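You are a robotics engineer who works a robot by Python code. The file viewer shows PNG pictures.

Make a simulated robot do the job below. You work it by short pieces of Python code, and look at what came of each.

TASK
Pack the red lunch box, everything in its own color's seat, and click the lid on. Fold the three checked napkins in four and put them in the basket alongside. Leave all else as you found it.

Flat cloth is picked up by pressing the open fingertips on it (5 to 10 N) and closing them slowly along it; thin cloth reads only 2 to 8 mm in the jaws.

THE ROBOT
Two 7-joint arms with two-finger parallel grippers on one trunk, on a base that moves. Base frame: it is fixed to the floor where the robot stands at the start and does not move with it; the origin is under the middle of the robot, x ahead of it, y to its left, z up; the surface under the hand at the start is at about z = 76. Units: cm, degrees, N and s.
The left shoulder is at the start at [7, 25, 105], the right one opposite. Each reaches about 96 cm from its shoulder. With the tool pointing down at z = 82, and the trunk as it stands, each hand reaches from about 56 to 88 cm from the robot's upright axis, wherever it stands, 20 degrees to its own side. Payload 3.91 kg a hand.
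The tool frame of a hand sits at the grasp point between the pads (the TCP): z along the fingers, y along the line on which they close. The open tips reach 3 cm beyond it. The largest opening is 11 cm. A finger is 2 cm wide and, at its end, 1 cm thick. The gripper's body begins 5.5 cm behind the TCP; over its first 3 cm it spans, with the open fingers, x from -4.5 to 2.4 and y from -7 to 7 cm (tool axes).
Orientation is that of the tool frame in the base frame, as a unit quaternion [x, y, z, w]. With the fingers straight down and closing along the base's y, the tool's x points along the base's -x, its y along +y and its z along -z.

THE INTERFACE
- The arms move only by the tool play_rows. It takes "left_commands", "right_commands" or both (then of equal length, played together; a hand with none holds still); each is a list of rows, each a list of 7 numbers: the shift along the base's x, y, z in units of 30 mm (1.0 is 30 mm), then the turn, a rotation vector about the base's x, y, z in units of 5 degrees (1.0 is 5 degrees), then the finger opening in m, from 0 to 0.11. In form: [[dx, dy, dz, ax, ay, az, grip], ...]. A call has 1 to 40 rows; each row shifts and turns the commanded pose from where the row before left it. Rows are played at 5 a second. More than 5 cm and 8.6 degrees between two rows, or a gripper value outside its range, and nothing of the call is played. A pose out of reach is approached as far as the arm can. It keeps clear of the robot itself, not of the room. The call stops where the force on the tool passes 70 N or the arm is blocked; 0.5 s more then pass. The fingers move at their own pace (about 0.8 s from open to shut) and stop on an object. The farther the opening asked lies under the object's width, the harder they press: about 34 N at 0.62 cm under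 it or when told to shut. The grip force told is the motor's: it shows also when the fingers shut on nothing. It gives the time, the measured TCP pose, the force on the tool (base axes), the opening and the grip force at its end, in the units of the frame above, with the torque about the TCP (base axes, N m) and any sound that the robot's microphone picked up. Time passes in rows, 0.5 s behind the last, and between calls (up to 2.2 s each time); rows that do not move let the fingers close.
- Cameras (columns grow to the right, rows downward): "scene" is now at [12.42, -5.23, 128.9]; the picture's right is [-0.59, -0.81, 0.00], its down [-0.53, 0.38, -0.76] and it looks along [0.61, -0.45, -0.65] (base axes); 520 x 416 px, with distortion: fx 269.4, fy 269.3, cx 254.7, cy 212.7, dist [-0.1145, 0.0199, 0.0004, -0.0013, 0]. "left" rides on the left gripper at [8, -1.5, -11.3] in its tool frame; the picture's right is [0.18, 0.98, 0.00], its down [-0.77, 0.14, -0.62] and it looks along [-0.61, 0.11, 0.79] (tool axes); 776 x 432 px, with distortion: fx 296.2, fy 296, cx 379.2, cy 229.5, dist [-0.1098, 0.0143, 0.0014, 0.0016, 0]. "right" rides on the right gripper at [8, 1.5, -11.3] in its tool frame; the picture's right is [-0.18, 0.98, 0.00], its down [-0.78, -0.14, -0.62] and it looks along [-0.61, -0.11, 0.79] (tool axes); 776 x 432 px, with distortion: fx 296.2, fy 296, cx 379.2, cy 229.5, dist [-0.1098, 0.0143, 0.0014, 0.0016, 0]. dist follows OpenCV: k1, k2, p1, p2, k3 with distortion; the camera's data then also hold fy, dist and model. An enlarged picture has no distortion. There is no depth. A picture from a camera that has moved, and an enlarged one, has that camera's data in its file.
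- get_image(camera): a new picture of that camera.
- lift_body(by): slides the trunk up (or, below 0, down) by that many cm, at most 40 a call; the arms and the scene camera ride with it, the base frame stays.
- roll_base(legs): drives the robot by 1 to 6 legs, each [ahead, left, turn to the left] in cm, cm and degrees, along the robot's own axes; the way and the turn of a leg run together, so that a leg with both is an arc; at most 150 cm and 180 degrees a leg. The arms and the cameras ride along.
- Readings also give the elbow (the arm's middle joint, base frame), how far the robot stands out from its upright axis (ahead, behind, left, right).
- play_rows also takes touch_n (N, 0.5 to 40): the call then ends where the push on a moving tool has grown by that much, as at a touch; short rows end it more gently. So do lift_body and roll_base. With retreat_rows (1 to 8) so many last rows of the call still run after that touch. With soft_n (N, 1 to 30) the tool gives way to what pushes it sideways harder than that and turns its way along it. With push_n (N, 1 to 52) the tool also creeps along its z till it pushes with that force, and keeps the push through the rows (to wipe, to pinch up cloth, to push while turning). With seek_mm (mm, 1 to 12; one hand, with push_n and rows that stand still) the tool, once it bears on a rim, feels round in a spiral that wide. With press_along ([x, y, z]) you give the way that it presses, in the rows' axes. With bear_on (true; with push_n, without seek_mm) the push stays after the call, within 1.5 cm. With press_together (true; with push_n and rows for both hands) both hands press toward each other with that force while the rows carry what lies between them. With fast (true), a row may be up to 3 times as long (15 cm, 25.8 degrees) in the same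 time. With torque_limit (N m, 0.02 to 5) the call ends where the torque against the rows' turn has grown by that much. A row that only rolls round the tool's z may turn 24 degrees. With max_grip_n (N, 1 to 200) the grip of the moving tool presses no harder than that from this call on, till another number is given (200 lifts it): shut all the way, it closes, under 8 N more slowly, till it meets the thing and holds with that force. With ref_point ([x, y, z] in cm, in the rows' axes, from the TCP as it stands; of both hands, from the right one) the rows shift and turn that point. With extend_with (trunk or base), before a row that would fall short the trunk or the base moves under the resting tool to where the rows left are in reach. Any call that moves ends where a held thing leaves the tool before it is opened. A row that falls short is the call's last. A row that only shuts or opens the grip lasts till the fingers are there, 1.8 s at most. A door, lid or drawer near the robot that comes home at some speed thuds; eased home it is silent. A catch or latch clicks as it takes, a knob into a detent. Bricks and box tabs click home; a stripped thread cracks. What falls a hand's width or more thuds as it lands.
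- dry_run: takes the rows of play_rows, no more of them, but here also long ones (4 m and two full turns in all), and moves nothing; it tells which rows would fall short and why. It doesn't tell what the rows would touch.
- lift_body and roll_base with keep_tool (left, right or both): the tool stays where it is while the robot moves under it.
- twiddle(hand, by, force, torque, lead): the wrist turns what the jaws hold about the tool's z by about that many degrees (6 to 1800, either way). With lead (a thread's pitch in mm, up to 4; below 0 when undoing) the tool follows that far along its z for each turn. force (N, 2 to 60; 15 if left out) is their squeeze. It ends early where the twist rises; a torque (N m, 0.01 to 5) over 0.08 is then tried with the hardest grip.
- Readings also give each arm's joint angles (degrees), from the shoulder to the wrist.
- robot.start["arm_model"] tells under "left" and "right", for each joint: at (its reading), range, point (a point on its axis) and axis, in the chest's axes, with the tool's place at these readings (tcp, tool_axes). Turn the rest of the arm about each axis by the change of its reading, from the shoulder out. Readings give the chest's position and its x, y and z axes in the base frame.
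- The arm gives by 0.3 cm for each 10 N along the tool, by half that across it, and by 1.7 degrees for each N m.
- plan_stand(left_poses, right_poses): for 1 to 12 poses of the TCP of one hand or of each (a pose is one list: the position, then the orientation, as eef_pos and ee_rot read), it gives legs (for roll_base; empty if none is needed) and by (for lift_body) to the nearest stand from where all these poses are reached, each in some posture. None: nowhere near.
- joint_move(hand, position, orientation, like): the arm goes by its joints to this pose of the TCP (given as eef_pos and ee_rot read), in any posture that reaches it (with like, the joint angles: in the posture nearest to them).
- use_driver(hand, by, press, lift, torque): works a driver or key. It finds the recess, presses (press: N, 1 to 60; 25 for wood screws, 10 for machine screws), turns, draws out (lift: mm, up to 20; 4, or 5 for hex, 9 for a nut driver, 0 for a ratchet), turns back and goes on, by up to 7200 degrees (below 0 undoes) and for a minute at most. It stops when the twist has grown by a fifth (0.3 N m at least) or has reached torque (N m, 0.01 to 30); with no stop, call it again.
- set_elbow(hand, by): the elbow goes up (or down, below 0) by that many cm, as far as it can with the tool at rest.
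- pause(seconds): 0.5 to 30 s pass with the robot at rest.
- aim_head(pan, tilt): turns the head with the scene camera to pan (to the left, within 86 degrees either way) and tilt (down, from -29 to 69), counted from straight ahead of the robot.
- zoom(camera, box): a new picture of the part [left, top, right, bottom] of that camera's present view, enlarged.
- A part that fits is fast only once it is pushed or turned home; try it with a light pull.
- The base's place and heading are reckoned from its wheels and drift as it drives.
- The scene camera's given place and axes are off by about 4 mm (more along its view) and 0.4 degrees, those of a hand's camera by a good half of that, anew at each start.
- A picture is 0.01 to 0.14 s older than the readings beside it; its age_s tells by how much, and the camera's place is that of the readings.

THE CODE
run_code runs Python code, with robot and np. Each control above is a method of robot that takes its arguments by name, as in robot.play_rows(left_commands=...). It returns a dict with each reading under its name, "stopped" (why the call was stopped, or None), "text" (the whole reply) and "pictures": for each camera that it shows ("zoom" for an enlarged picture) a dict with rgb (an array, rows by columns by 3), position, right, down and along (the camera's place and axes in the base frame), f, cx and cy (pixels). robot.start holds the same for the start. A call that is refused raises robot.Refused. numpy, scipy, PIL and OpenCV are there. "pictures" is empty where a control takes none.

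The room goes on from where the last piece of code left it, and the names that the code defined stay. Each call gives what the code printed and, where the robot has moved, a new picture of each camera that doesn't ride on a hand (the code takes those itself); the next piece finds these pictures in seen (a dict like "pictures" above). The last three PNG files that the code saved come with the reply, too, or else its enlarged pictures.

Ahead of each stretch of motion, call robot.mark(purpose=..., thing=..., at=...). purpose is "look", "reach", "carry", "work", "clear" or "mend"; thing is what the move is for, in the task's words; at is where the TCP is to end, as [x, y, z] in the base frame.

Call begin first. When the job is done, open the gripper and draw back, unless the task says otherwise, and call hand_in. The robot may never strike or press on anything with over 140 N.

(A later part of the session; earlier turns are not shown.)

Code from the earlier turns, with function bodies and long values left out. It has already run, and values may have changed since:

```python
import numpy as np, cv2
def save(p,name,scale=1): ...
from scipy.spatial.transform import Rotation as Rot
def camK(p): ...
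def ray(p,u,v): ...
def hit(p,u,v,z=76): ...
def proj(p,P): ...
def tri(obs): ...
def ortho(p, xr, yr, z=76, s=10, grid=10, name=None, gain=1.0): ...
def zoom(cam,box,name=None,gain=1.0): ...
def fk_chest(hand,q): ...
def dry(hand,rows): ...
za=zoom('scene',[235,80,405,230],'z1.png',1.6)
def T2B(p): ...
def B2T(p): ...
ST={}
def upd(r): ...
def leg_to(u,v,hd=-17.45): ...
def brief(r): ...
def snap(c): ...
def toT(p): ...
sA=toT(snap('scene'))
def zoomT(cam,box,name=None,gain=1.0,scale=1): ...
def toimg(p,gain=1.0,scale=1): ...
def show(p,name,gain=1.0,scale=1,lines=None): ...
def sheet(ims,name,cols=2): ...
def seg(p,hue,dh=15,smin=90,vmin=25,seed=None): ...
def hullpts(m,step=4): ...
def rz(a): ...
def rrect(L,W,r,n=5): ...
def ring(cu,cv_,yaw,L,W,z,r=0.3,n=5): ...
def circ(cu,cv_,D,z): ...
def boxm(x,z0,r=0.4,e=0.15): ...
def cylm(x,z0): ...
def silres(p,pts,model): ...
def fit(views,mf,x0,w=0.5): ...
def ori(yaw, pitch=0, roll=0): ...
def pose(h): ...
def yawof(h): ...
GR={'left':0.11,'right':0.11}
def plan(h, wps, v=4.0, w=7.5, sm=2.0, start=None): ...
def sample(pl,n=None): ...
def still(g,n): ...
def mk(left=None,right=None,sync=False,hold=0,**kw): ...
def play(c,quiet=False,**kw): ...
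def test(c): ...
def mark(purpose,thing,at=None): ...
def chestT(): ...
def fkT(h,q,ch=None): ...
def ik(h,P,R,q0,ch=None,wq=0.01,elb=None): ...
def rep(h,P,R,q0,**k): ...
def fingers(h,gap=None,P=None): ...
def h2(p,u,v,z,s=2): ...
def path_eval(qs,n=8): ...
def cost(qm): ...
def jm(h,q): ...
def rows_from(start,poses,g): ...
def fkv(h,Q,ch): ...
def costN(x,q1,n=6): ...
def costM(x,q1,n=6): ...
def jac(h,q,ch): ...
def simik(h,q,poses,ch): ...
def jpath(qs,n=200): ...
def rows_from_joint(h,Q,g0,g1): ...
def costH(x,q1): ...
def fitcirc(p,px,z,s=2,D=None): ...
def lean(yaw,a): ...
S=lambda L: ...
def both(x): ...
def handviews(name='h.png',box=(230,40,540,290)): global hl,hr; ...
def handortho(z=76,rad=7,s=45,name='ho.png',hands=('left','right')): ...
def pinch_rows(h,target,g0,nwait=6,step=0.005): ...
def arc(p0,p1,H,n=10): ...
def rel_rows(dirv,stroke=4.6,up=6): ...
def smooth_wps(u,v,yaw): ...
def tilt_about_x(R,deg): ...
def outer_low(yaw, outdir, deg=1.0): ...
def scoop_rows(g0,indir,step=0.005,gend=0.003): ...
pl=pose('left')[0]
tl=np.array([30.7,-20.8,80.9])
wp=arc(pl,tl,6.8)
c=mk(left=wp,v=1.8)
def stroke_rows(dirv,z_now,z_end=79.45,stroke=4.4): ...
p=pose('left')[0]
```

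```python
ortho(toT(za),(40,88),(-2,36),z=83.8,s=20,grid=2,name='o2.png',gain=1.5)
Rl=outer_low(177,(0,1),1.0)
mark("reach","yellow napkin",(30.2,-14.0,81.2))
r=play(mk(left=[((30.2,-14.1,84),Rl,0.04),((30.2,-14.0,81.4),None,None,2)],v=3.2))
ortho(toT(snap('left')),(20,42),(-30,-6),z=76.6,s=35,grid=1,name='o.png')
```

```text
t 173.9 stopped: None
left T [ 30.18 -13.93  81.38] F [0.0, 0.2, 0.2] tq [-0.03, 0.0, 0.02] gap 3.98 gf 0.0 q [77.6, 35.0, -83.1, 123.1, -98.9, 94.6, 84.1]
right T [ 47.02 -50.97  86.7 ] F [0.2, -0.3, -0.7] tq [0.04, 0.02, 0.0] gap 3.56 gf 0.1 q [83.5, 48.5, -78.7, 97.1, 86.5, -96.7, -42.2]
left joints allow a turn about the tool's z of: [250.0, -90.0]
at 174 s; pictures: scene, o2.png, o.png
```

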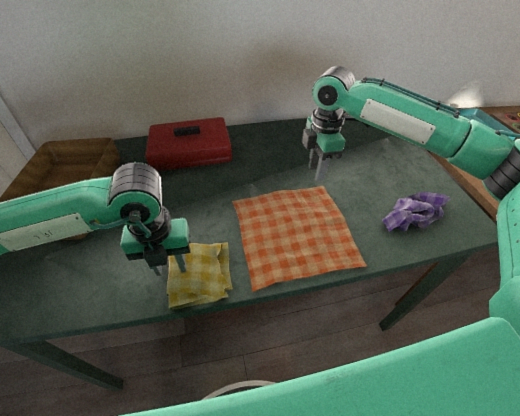

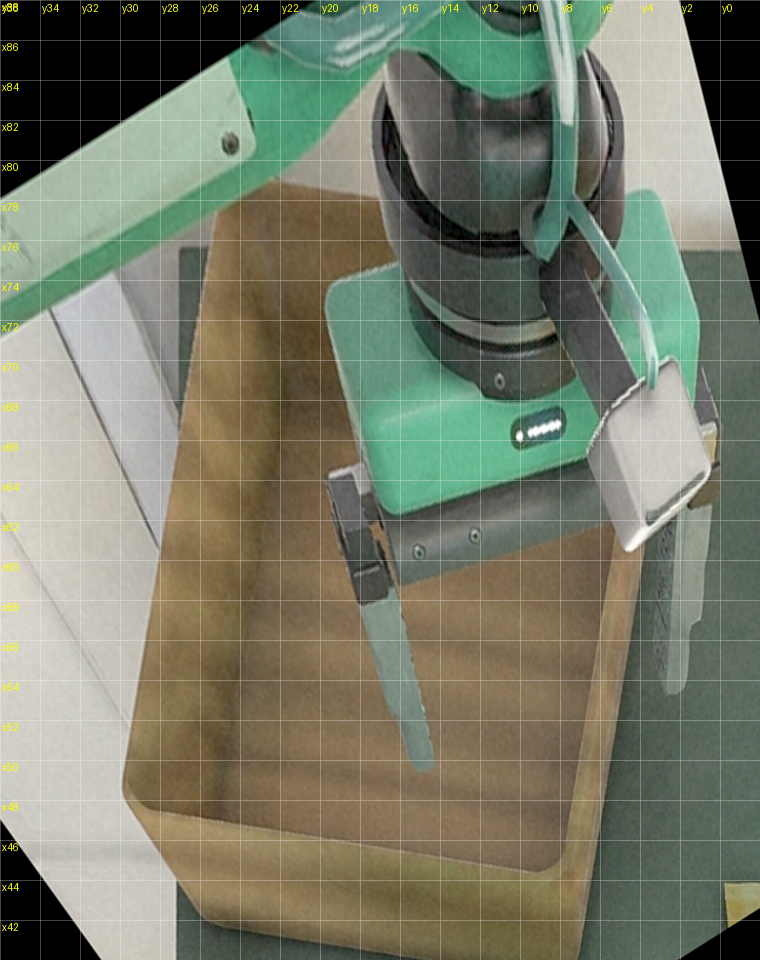

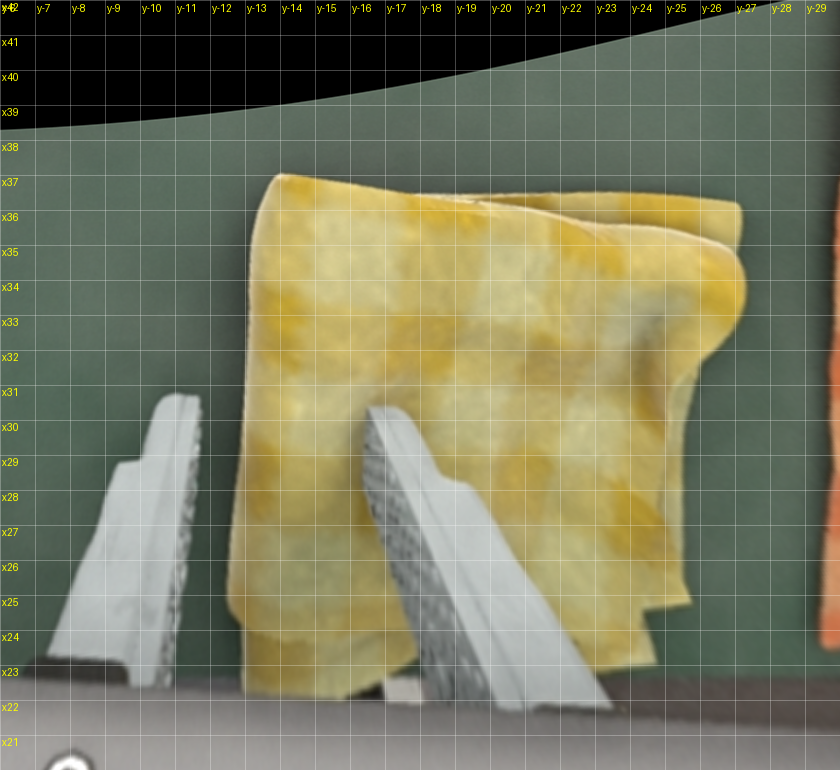

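```python
mark("reach","yellow napkin",(30.2,-16.1,79.2))
d=T2B([0,-0.25,-1.2])/3
r=play({'left_commands':[[float(d[0]/2),float(d[1]/2),float(d[2]/2),0,0,0,0.04]]*2+still(0.04,7)},push_n=8)
tq=B2T(r['left_wrist_torque']); print(tq.round(2))
if abs(tq[0]+0.03)<0.17 and r['left_force'][2]>5:
    r=play({'left_commands':scoop_rows(0.04,(-0.05,-1))+still(0,2)},push_n=8)
hl=zoomT('left',(250,40,560,290),'h.png',1,1.5); zs=zoomT('scene',[140,220,260,320],'s.png',1.3,2)
```

```text
t 175.9 stopped: None
left T [ 30.2  -14.25  79.19] F [0.3, 1.9, 7.7] tq [-0.14, 0.01, 0.0] gap 3.95 gf 0.1 q [75.6, 34.6, -84.5, 122.4, -101.8, 93.0, 83.8]
right T [ 46.99 -50.95  86.71] F [0.3, -0.5, -0.6] tq [0.08, 0.04, 0.0] gap 3.56 gf 0.1 q [83.5, 48.5, -78.8, 97.0, 86.5, -96.7, -42.2]
left joints allow a turn about the tool's z of: [250.0, -90.0]
[-0.14 -0.03  0.  ]
t 178.6 stopped: None
left T [ 30.06 -16.06  79.22] F [1.0, 2.7, 10.1] tq [-0.03, 0.0, 0.0] gap 0.88 gf 28.9 q [75.6, 31.7, -84.6, 121.3, -101.9, 93.6, 85.5]
right T [ 46.99 -50.97  86.73] F [0.0, -0.4, -0.2] tq [0.06, 0.0, 0.0] gap 3.56 gf 0.0 q [83.5, 48.5, -78.8, 97.0, 86.5, -96.7, -42.2]
left joints allow a turn about the tool's z of: [260.0, -90.0]
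at 179 s; pictures: scene, h.png, s.png
```

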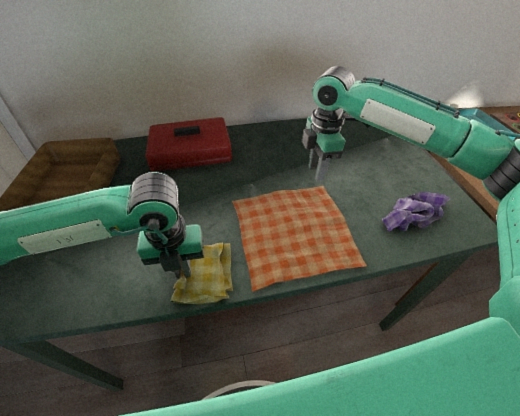

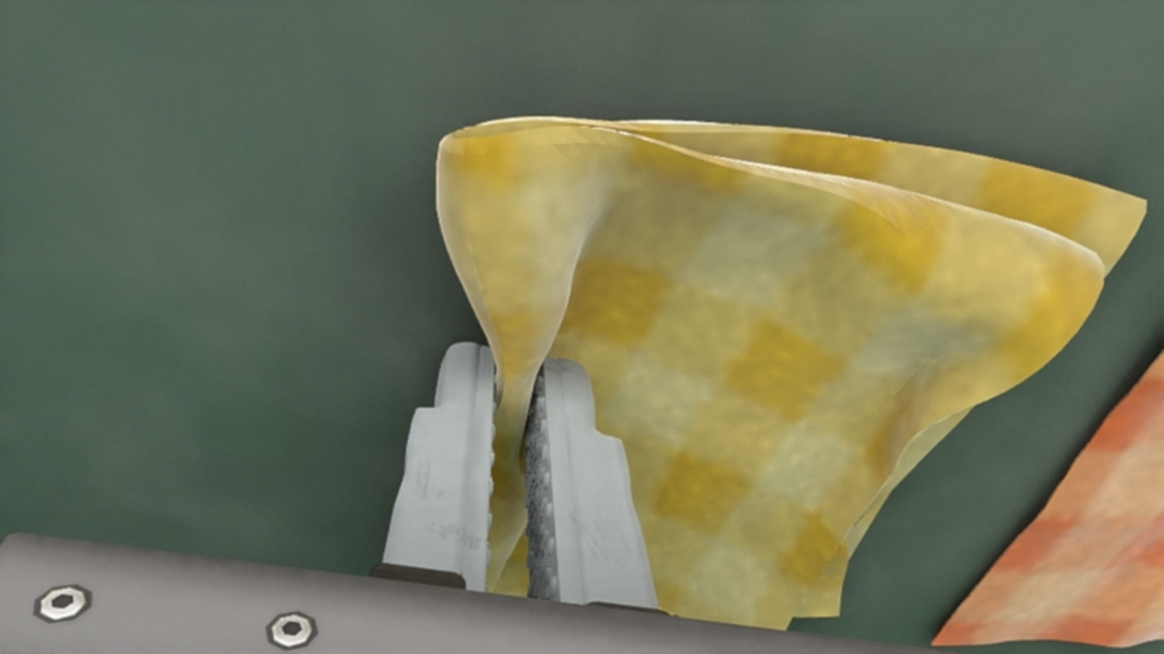

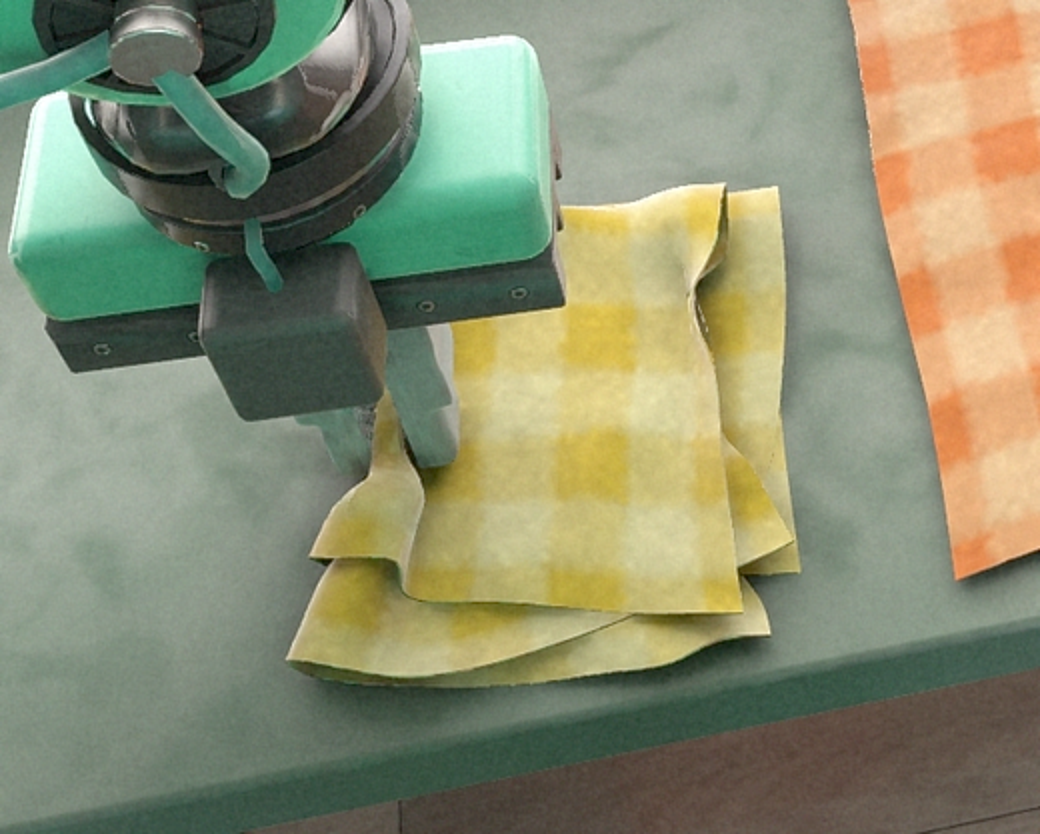

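```python
p=pose('left')[0]; Rb=ori(171,9)
c=mk(left=[(p+[0,-1.5,6],None,None,2.2),(p+[3,-1,16],None,None,3),((42,-6,100),),((64,9,100.5),Rb),((67.2,11.5,98),None,None,2)],v=3.6,sm=2.5)
mark("carry","yellow napkin",(67.2,11.5,98))
if test(c): r=play(c)
hl=zoomT('left',(150,0,650,290),'h.png',1,1.5); zs=zoomT('scene',[20,70,180,230],'s.png',1.5,2)
```

```text
23 rows: every row is in reach
t 184.2 stopped: None
left T [67.24 11.44 97.66] F [-0.2, 0.3, -0.2] tq [-0.05, -0.04, 0.01] gap 0.83 gf 27.0 q [98.1, 28.9, -85.0, 44.3, -93.8, 92.7, 6.5]
right T [ 47.01 -50.95  86.72] F [0.1, -0.2, -0.3] tq [0.03, 0.0, 0.0] gap 3.56 gf 0.1 q [83.6, 48.6, -78.7, 97.2, 86.6, -96.8, -42.1]
left joints allow a turn about the tool's z of: [170.0, -160.0]
at 185 s; pictures: scene, h.png, s.png
```

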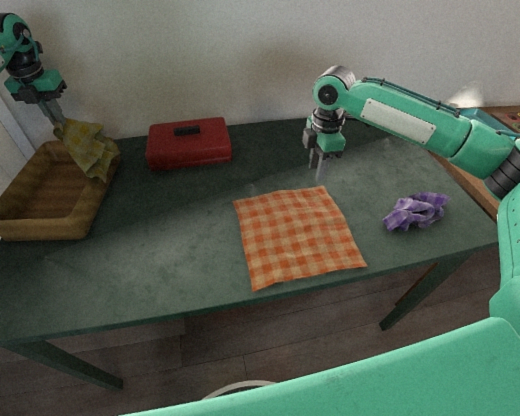

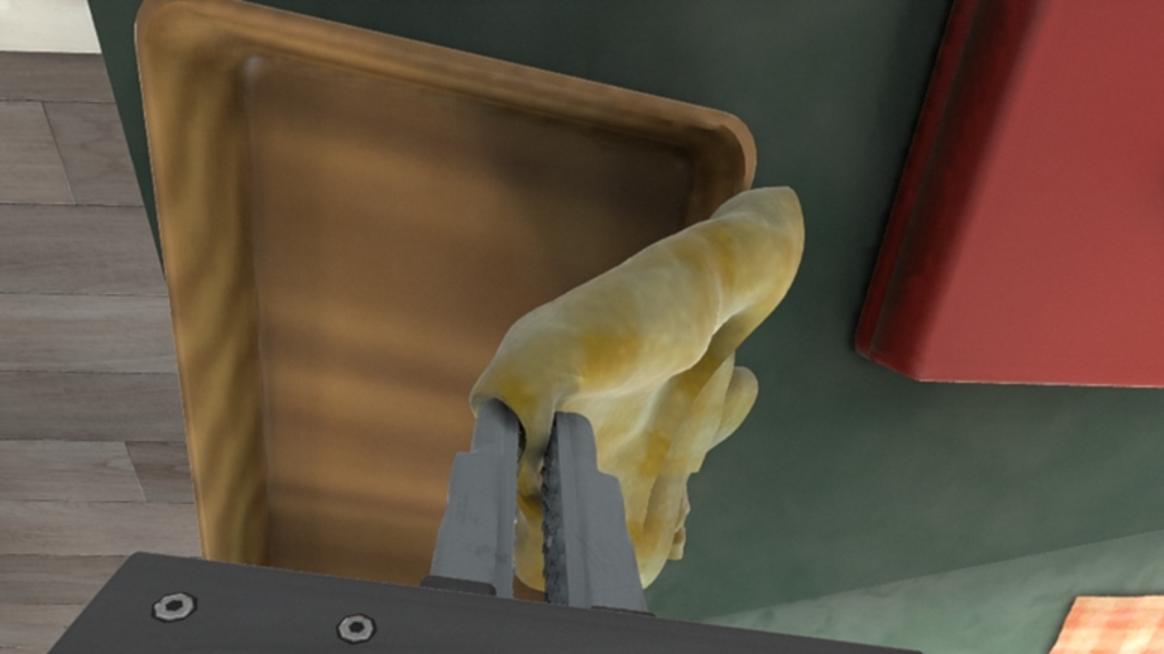

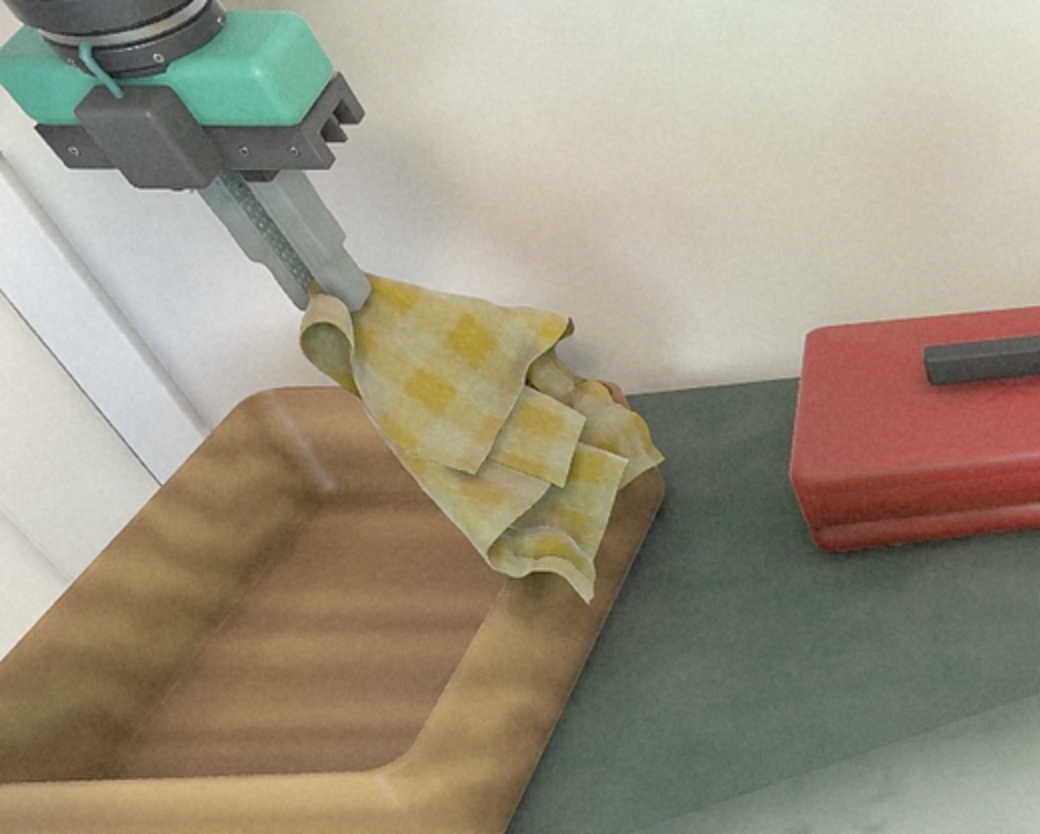

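```python
print(zs['f'],zs['position'].round(1))
def hitu(p,u,v,U,s=2):
    C,w=ray(p,(u+.5)/s-.5,(v+.5)/s-.5); return C+w*(U-C[0])/w[0]
for nm,(u,v) in dict(tip=(335,305),top=(475,470),l2=(565,487),bot=(590,600),loop=(490,560),l3=(627,460),far=(663,460),fartop=(570,320)).items():
    print(nm,[hitu(zs,u,v,U).round(1) for U in(62,67,73)])
zs2=zoomT('scene',[45,105,130,195],'s.png',1.5,2)
rr=toT(snap('right')); save(rr,'r.png',1)
```

```text
623.9 [ -0.9 -24.9 127.2]
tip [array([62. ,  8.5, 97.1]), array([67. , 11.2, 94.7]), array([73. , 14.4, 91.9])]
top [array([62. ,  6.8, 87.5]), array([67. ,  9.4, 84.4]), array([73. , 12.4, 80.6])]
l2 [array([62. ,  3. , 85.9]), array([67. ,  5.3, 82.6]), array([73. ,  7.9, 78.6])]
bot [array([62. ,  4.9, 78. ]), array([67. ,  7.3, 74.1]), array([73. , 10.1, 69.4])]
loop [array([62. ,  8.7, 81.7]), array([67. , 11.4, 78.1]), array([73. , 14.6, 73.8])]
l3 [array([62. , -0.6, 87.1]), array([67. ,  1.3, 83.9]), array([73. ,  3.6, 80.1])]
far [array([62. , -2.4, 86.8]), array([67. , -0.6, 83.6]), array([73. ,  1.5, 79.8])]
fartop [array([62. , -1.1, 95.2]), array([67. ,  0.8, 92.7]), array([73. ,  3. , 89.7])]
at 185 s; pictures: s.png, r.png
```

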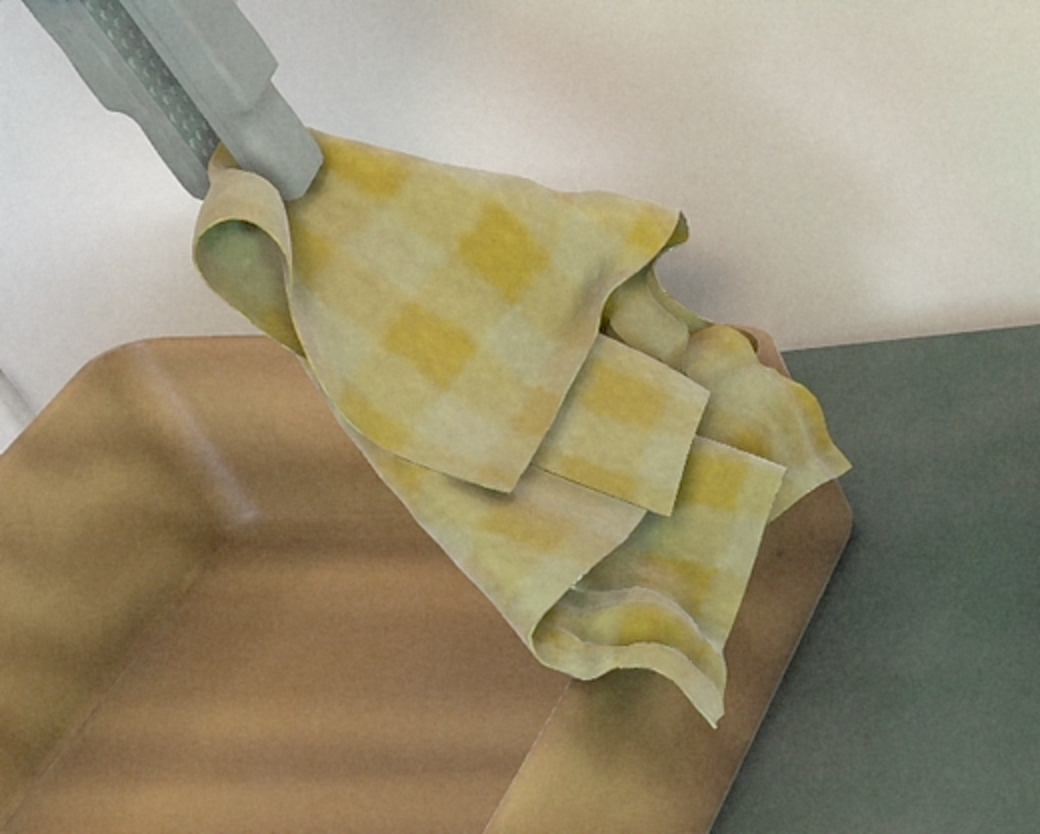

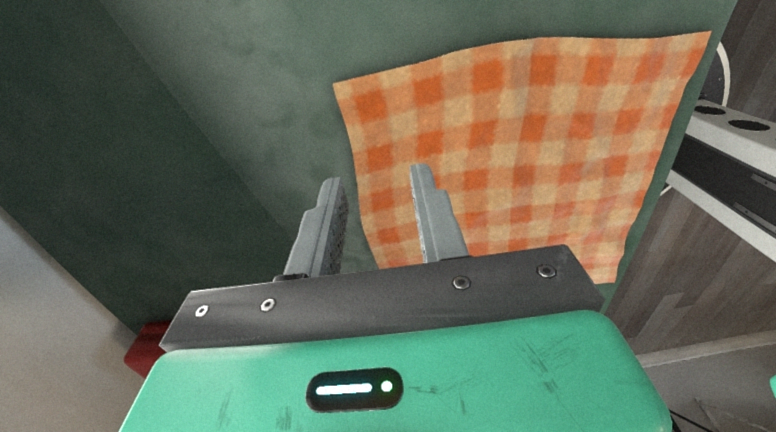

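```python
r=robot.pause(seconds=0.5) if False else None
print(pose('left')[0],ST['left_finger_gap'],GR)
def piv(yaw,a): return ori(yaw)@Rot.from_euler('y',a,degrees=True).as_matrix()
Rp=piv(171,58); print(Rp[:,2].round(2),Rp[:,0].round(2))
c=mk(left=[((66,13,103),piv(171,25),None,2.2),((64,14,104),Rp,None,2)],w=6)
mark("mend","yellow napkin",(64,14,104))
if test(c): r=play(c)
hl=zoomT('left',(150,0,650,290),'h.png',1,1.5); zs=zoomT('scene',[10,50,150,200],'s.png',1.5,2)
```

```text
[67.24373006 11.44113928 97.66      ] 0.83 {'left': 0.0, 'right': 0.036}
[ 0.84 -0.13 -0.53] [ 0.52 -0.08  0.85]
11 rows: every row is in reach
t 187.2 stopped: None
left T [ 63.94  14.08 103.93] F [-0.3, 0.6, -1.1] tq [-0.09, -0.11, -0.08] gap 0.83 gf 27.0 q [92.4, 57.2, -78.8, 89.4, -115.1, 50.1, 30.7]
right T [ 47.04 -50.92  86.74] F [-0.1, -0.4, -0.5] tq [0.06, -0.02, 0.01] gap 3.56 gf 0.0 q [83.6, 48.5, -78.7, 97.1, 86.6, -96.8, -42.2]
left joints allow a turn about the tool's z of: [210.0, -150.0]
at 189 s; pictures: scene, h.png, s.png
```

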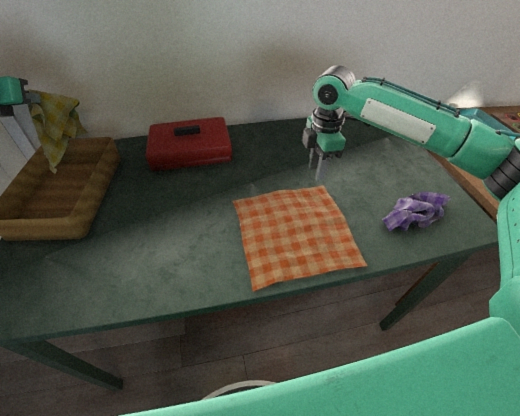

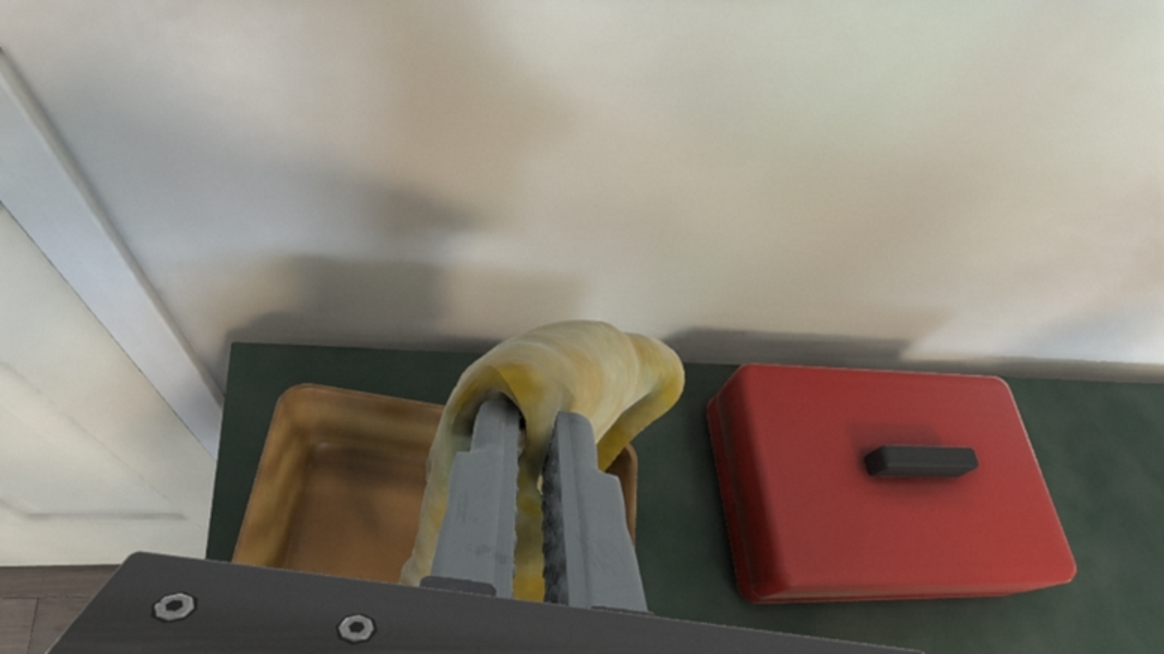

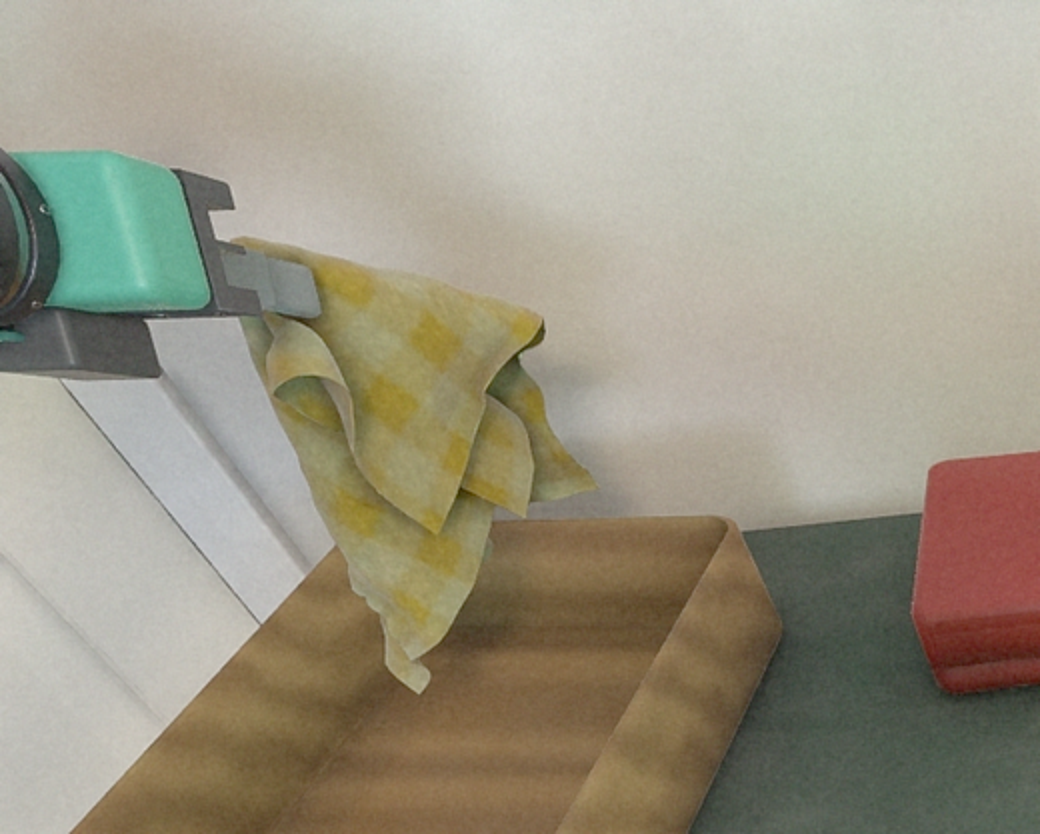

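```python
c=mk(left=[((52,0,107),piv(174,30)),((38,-19,104),ori(177)),((37,-18.5,98),None,None,2.5),((36.5,-11,88),None,None,2.5),((36,-2,80.8),None,None,2.2)],v=3.8,sm=2.5)
mark("mend","yellow napkin",(36,-2,80.8))
if test(c): r=play(c)
hl=zoomT('left',(250,0,776,300),'h.png',1,1.5); zs=zoomT('scene',[90,190,250,330],'s.png',1.3,2)
```

```text
27 rows: every row is in reach
t 195.5 stopped: None
left T [36.01 -1.98 80.84] F [-0.1, 0.0, 0.2] tq [0.0, -0.02, 0.0] gap 0.83 gf 27.4 q [86.5, 50.6, -93.7, 117.8, -95.2, 85.0, 64.4]
right T [ 47.04 -50.93  86.74] F [0.1, -0.1, -0.5] tq [0.02, 0.01, 0.0] gap 3.56 gf 0.1 q [83.1, 48.5, -78.9, 97.1, 86.2, -96.2, -42.2]
left joints allow a turn about the tool's z of: [230.0, -110.0]
at 196 s; pictures: scene, h.png, s.png
```

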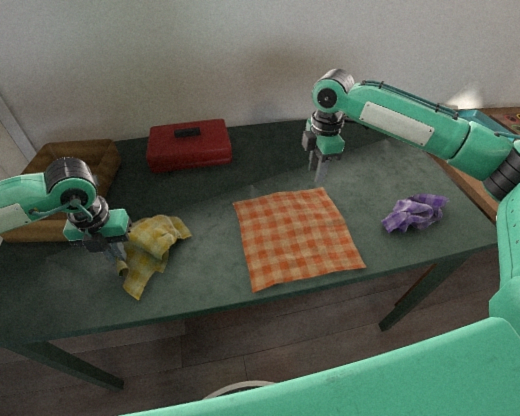

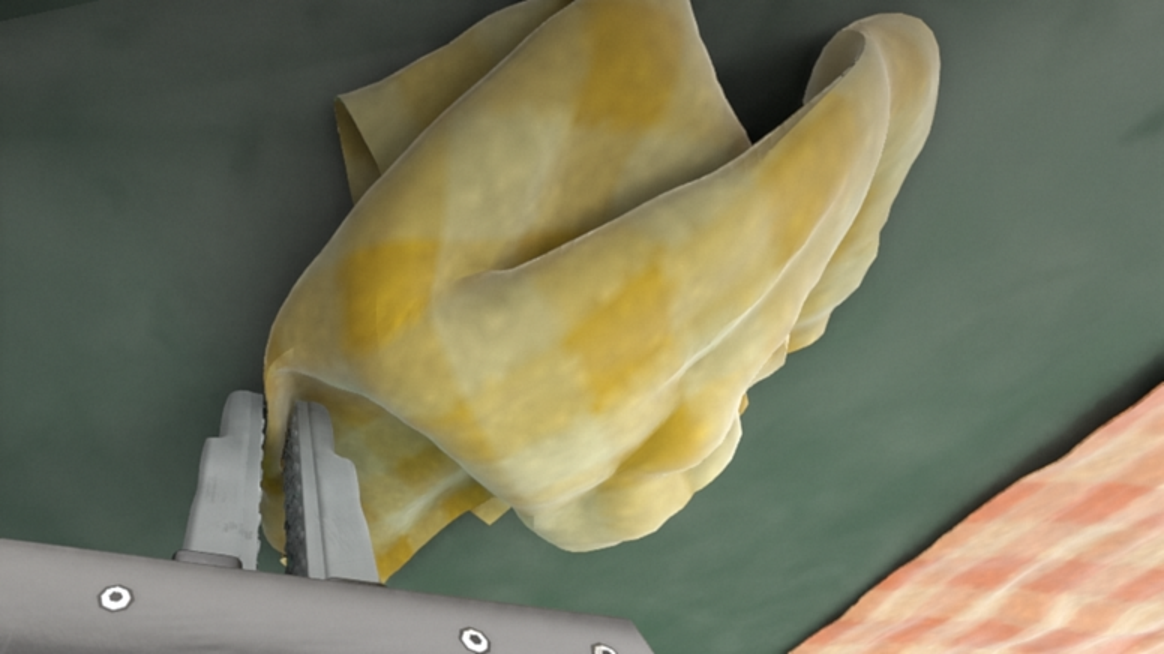

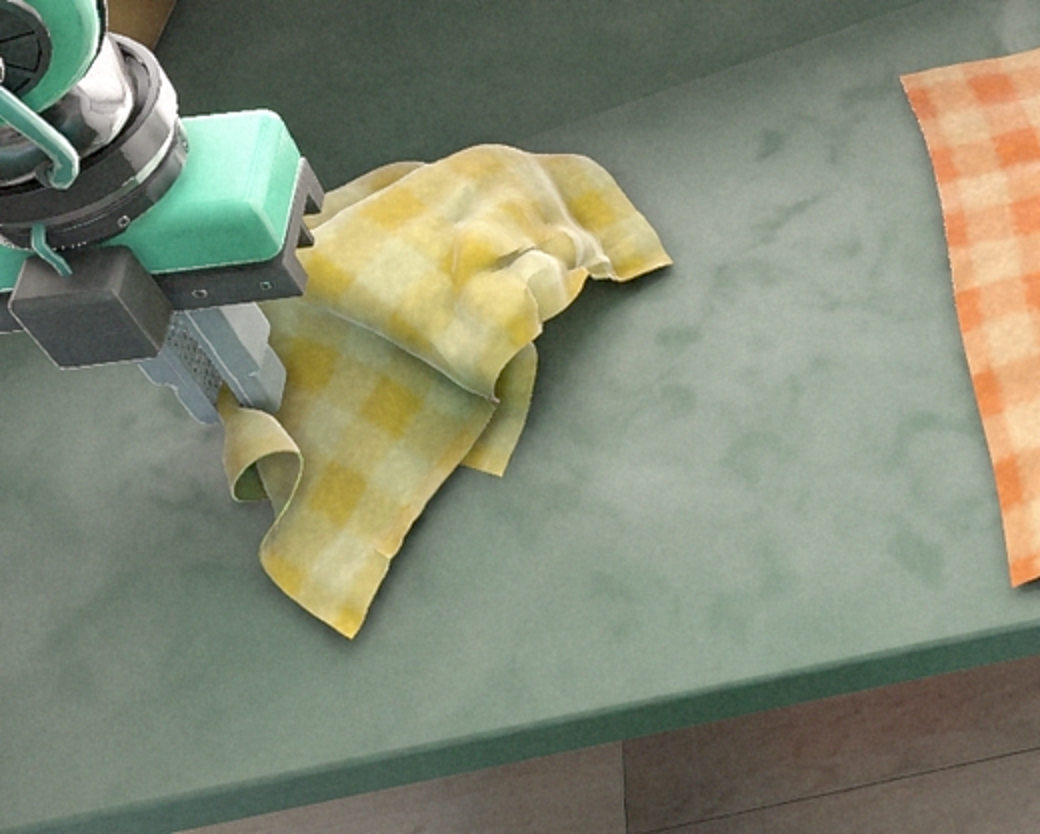

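```python
for nm,(u,v) in dict(NL=(352,638),e1=(390,555),A=(497,400),FL=(672,263),e2=(615,281),e3=(640,215),NR=(502,475),n1=(262,555)).items(): print(nm,h2(zs,u,v,76.4).round(1))
mark("clear","yellow napkin",(32,-2,89))
r=play({'left_commands':still(0.03,2)},quiet=True)
r=play(mk(left=[((36,-2,86),None,0.035,2.5),((32,-1,90),ori(165),0.035)],v=3))
hl=zoomT('left',(250,0,776,300),'h.png',1,1.5); zs=zoomT('scene',[90,190,250,330],'s.png',1.3,2)
ortho(toT(snap('left')),(20,50),(-26,6),z=76.4,s=30,grid=2,name='o.png')
```

```text
NL [25.5 -6.3 76.4]
e1 [28.4 -7.4 76.4]
A [ 34.4 -11.1  76.4]
FL [ 39.7 -18.2  76.4]
e2 [ 39.3 -15.8  76.4]
e3 [ 42.6 -17.   76.4]
NR [ 30.9 -11.4  76.4]
n1 [29.4 -2.9 76.4]
t 197.9 stopped: None
left T [31.99 -1.05 90.06] F [0.2, 0.3, -0.1] tq [-0.04, 0.03, 0.02] gap 3.33 gf 0.0 q [94.4, 54.5, -88.2, 125.1, -85.1, 93.0, 56.0]
right T [ 47.04 -50.94  86.72] F [-0.2, -0.2, -0.7] tq [0.03, -0.03, 0.01] gap 3.56 gf 0.0 q [82.4, 48.4, -78.2, 97.0, 85.7, -96.4, -42.3]
left joints allow a turn about the tool's z of: [220.0, -110.0]
at 198 s; pictures: scene, h.png, s.png, o.png
```

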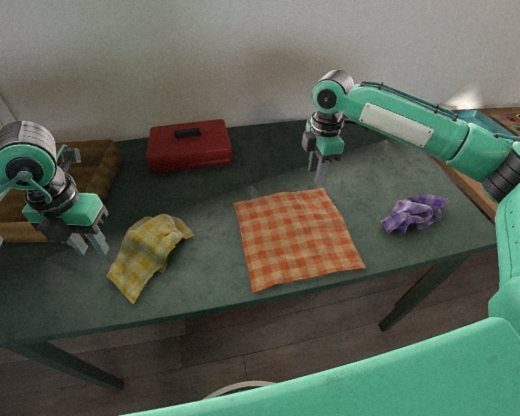

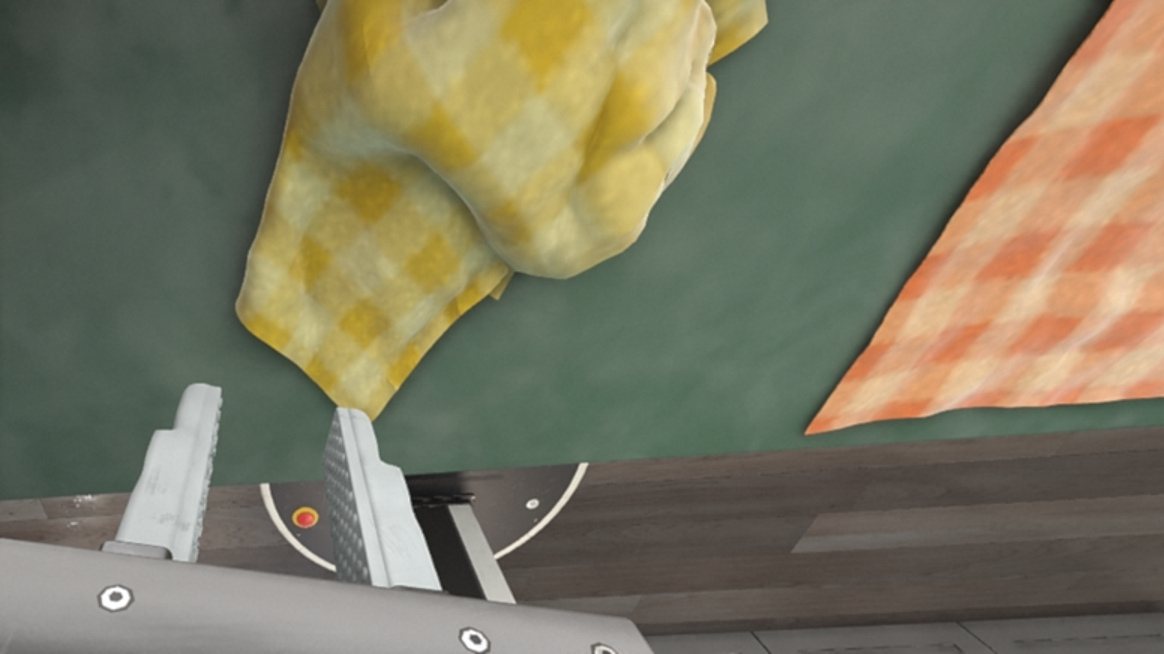

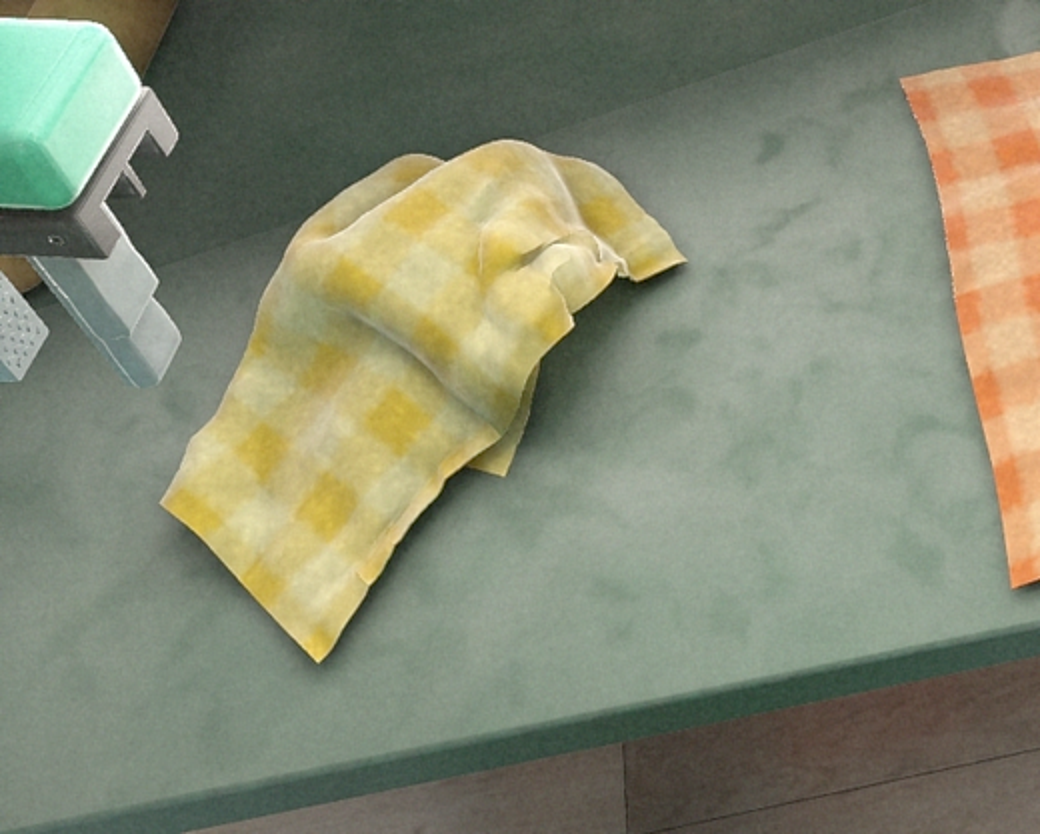

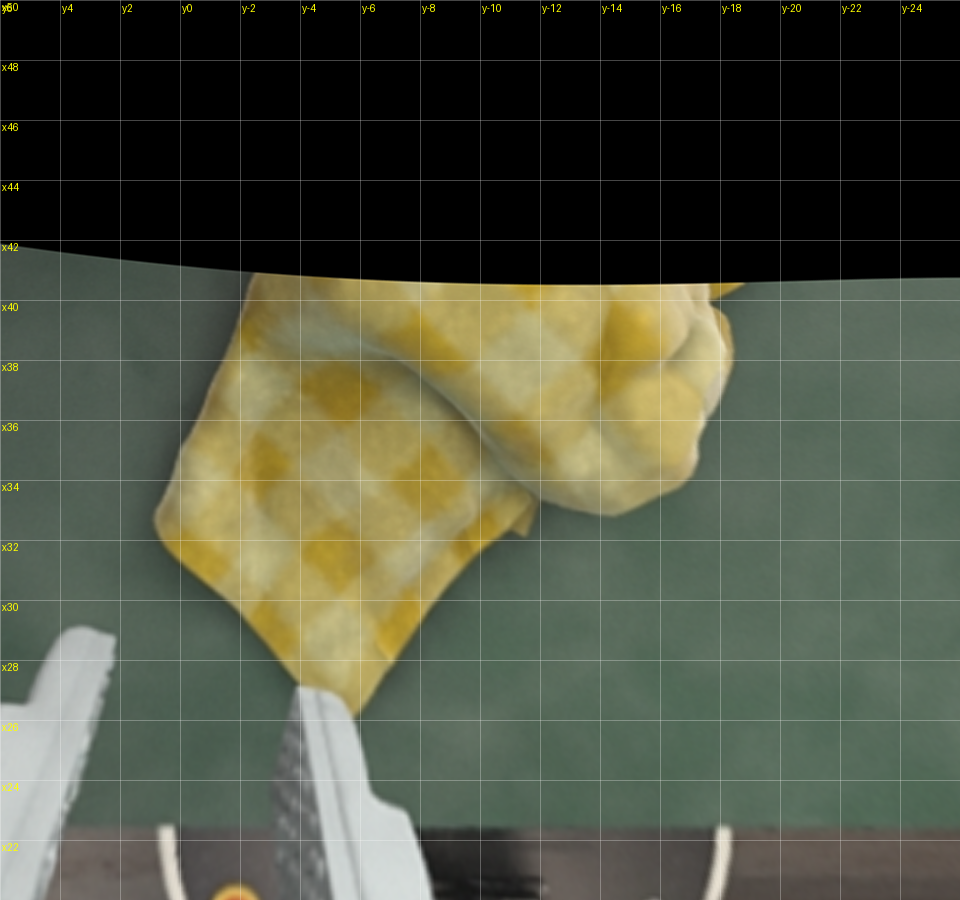

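```python
za_=zoomT('scene',[150,208,200,262],'a.png',1.3,2)
zb2=zoomT('left',[440,0,620,150],'b.png',1.1,2)
```

```text
at 198 s; pictures: a.png, b.png
```

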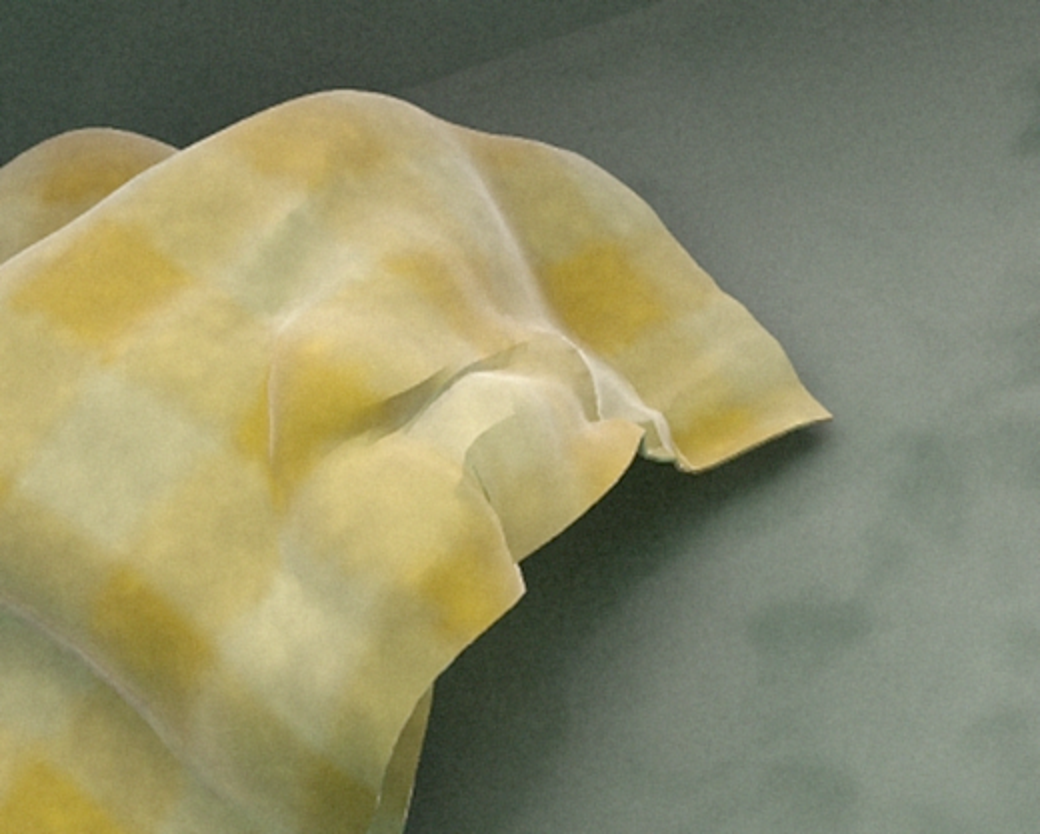

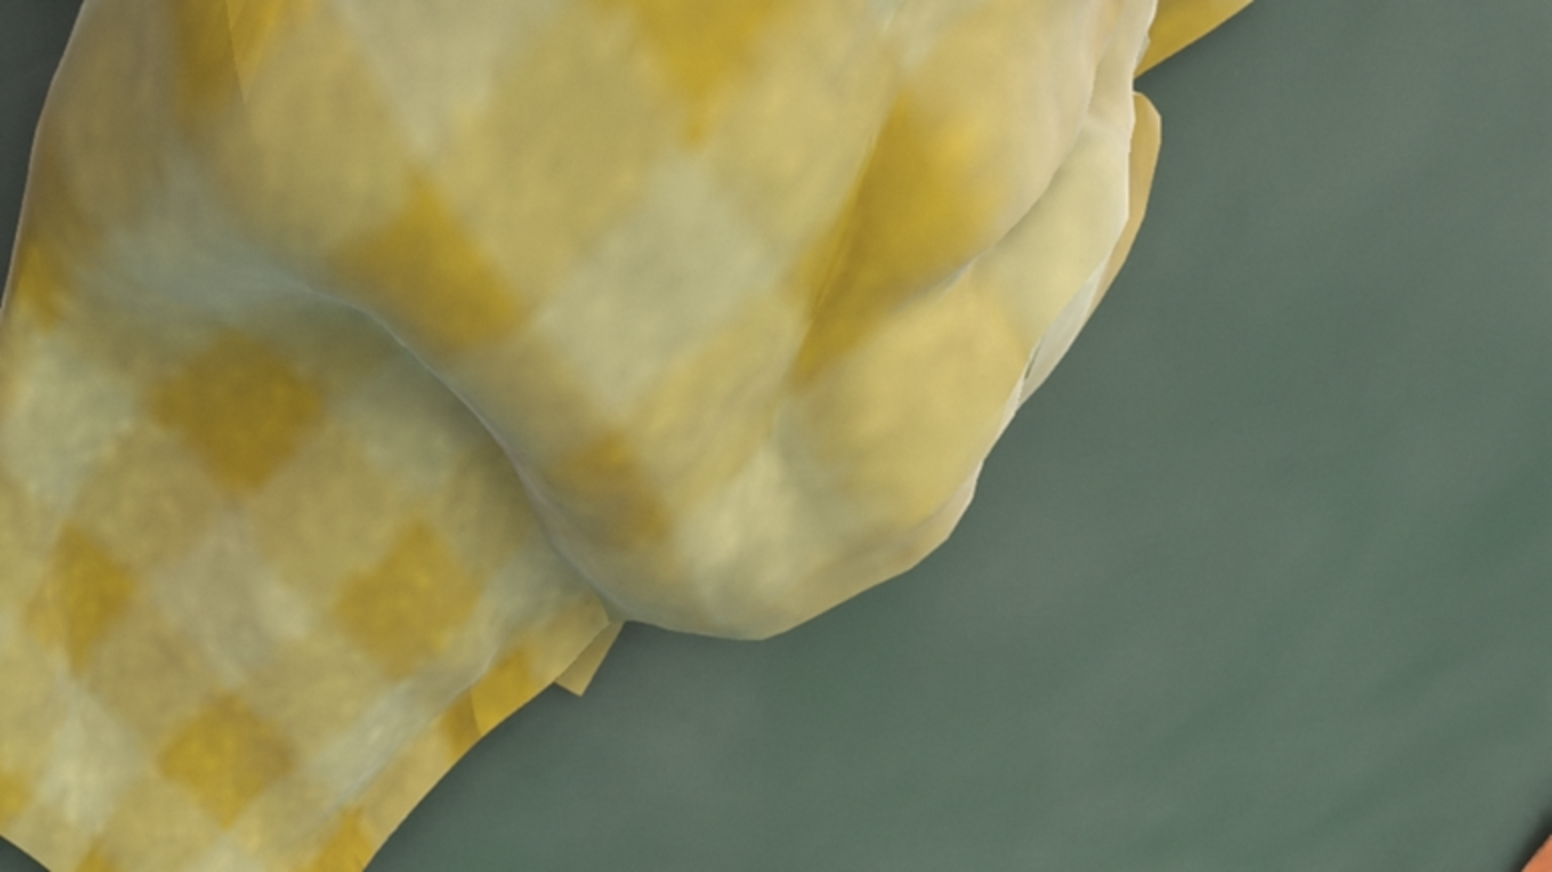

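```python
mark("mend","yellow napkin",(41,-19,87.5))
c=mk(right=[((43,-28,89),100,0.034),((41,-19,87.5),104,0.034,2.5)])
if test(c): r=play(c)
hr=zoomT('right',[290,70,530,270],'a.png',1.0,2)
zs=zoomT('scene',[150,208,200,262],'b.png',1.3,2)
```

```text
12 rows: every row is in reach
t 201.5 stopped: None
left T [31.97 -0.94 89.99] F [-0.1, 0.1, 0.1] tq [-0.01, -0.02, 0.02] gap 3.33 gf 0.1 q [94.7, 54.5, -88.0, 125.1, -84.8, 93.2, 55.9]
right T [ 40.98 -19.03  87.54] F [-0.1, -0.1, -0.4] tq [0.03, -0.02, 0.01] gap 3.56 gf 0.0 q [85.0, 12.4, -81.0, 92.9, 85.3, -97.9, -24.3]
right joints allow a turn about the tool's z of: [200.0, -140.0]
at 201 s; pictures: scene, a.png, b.png
```

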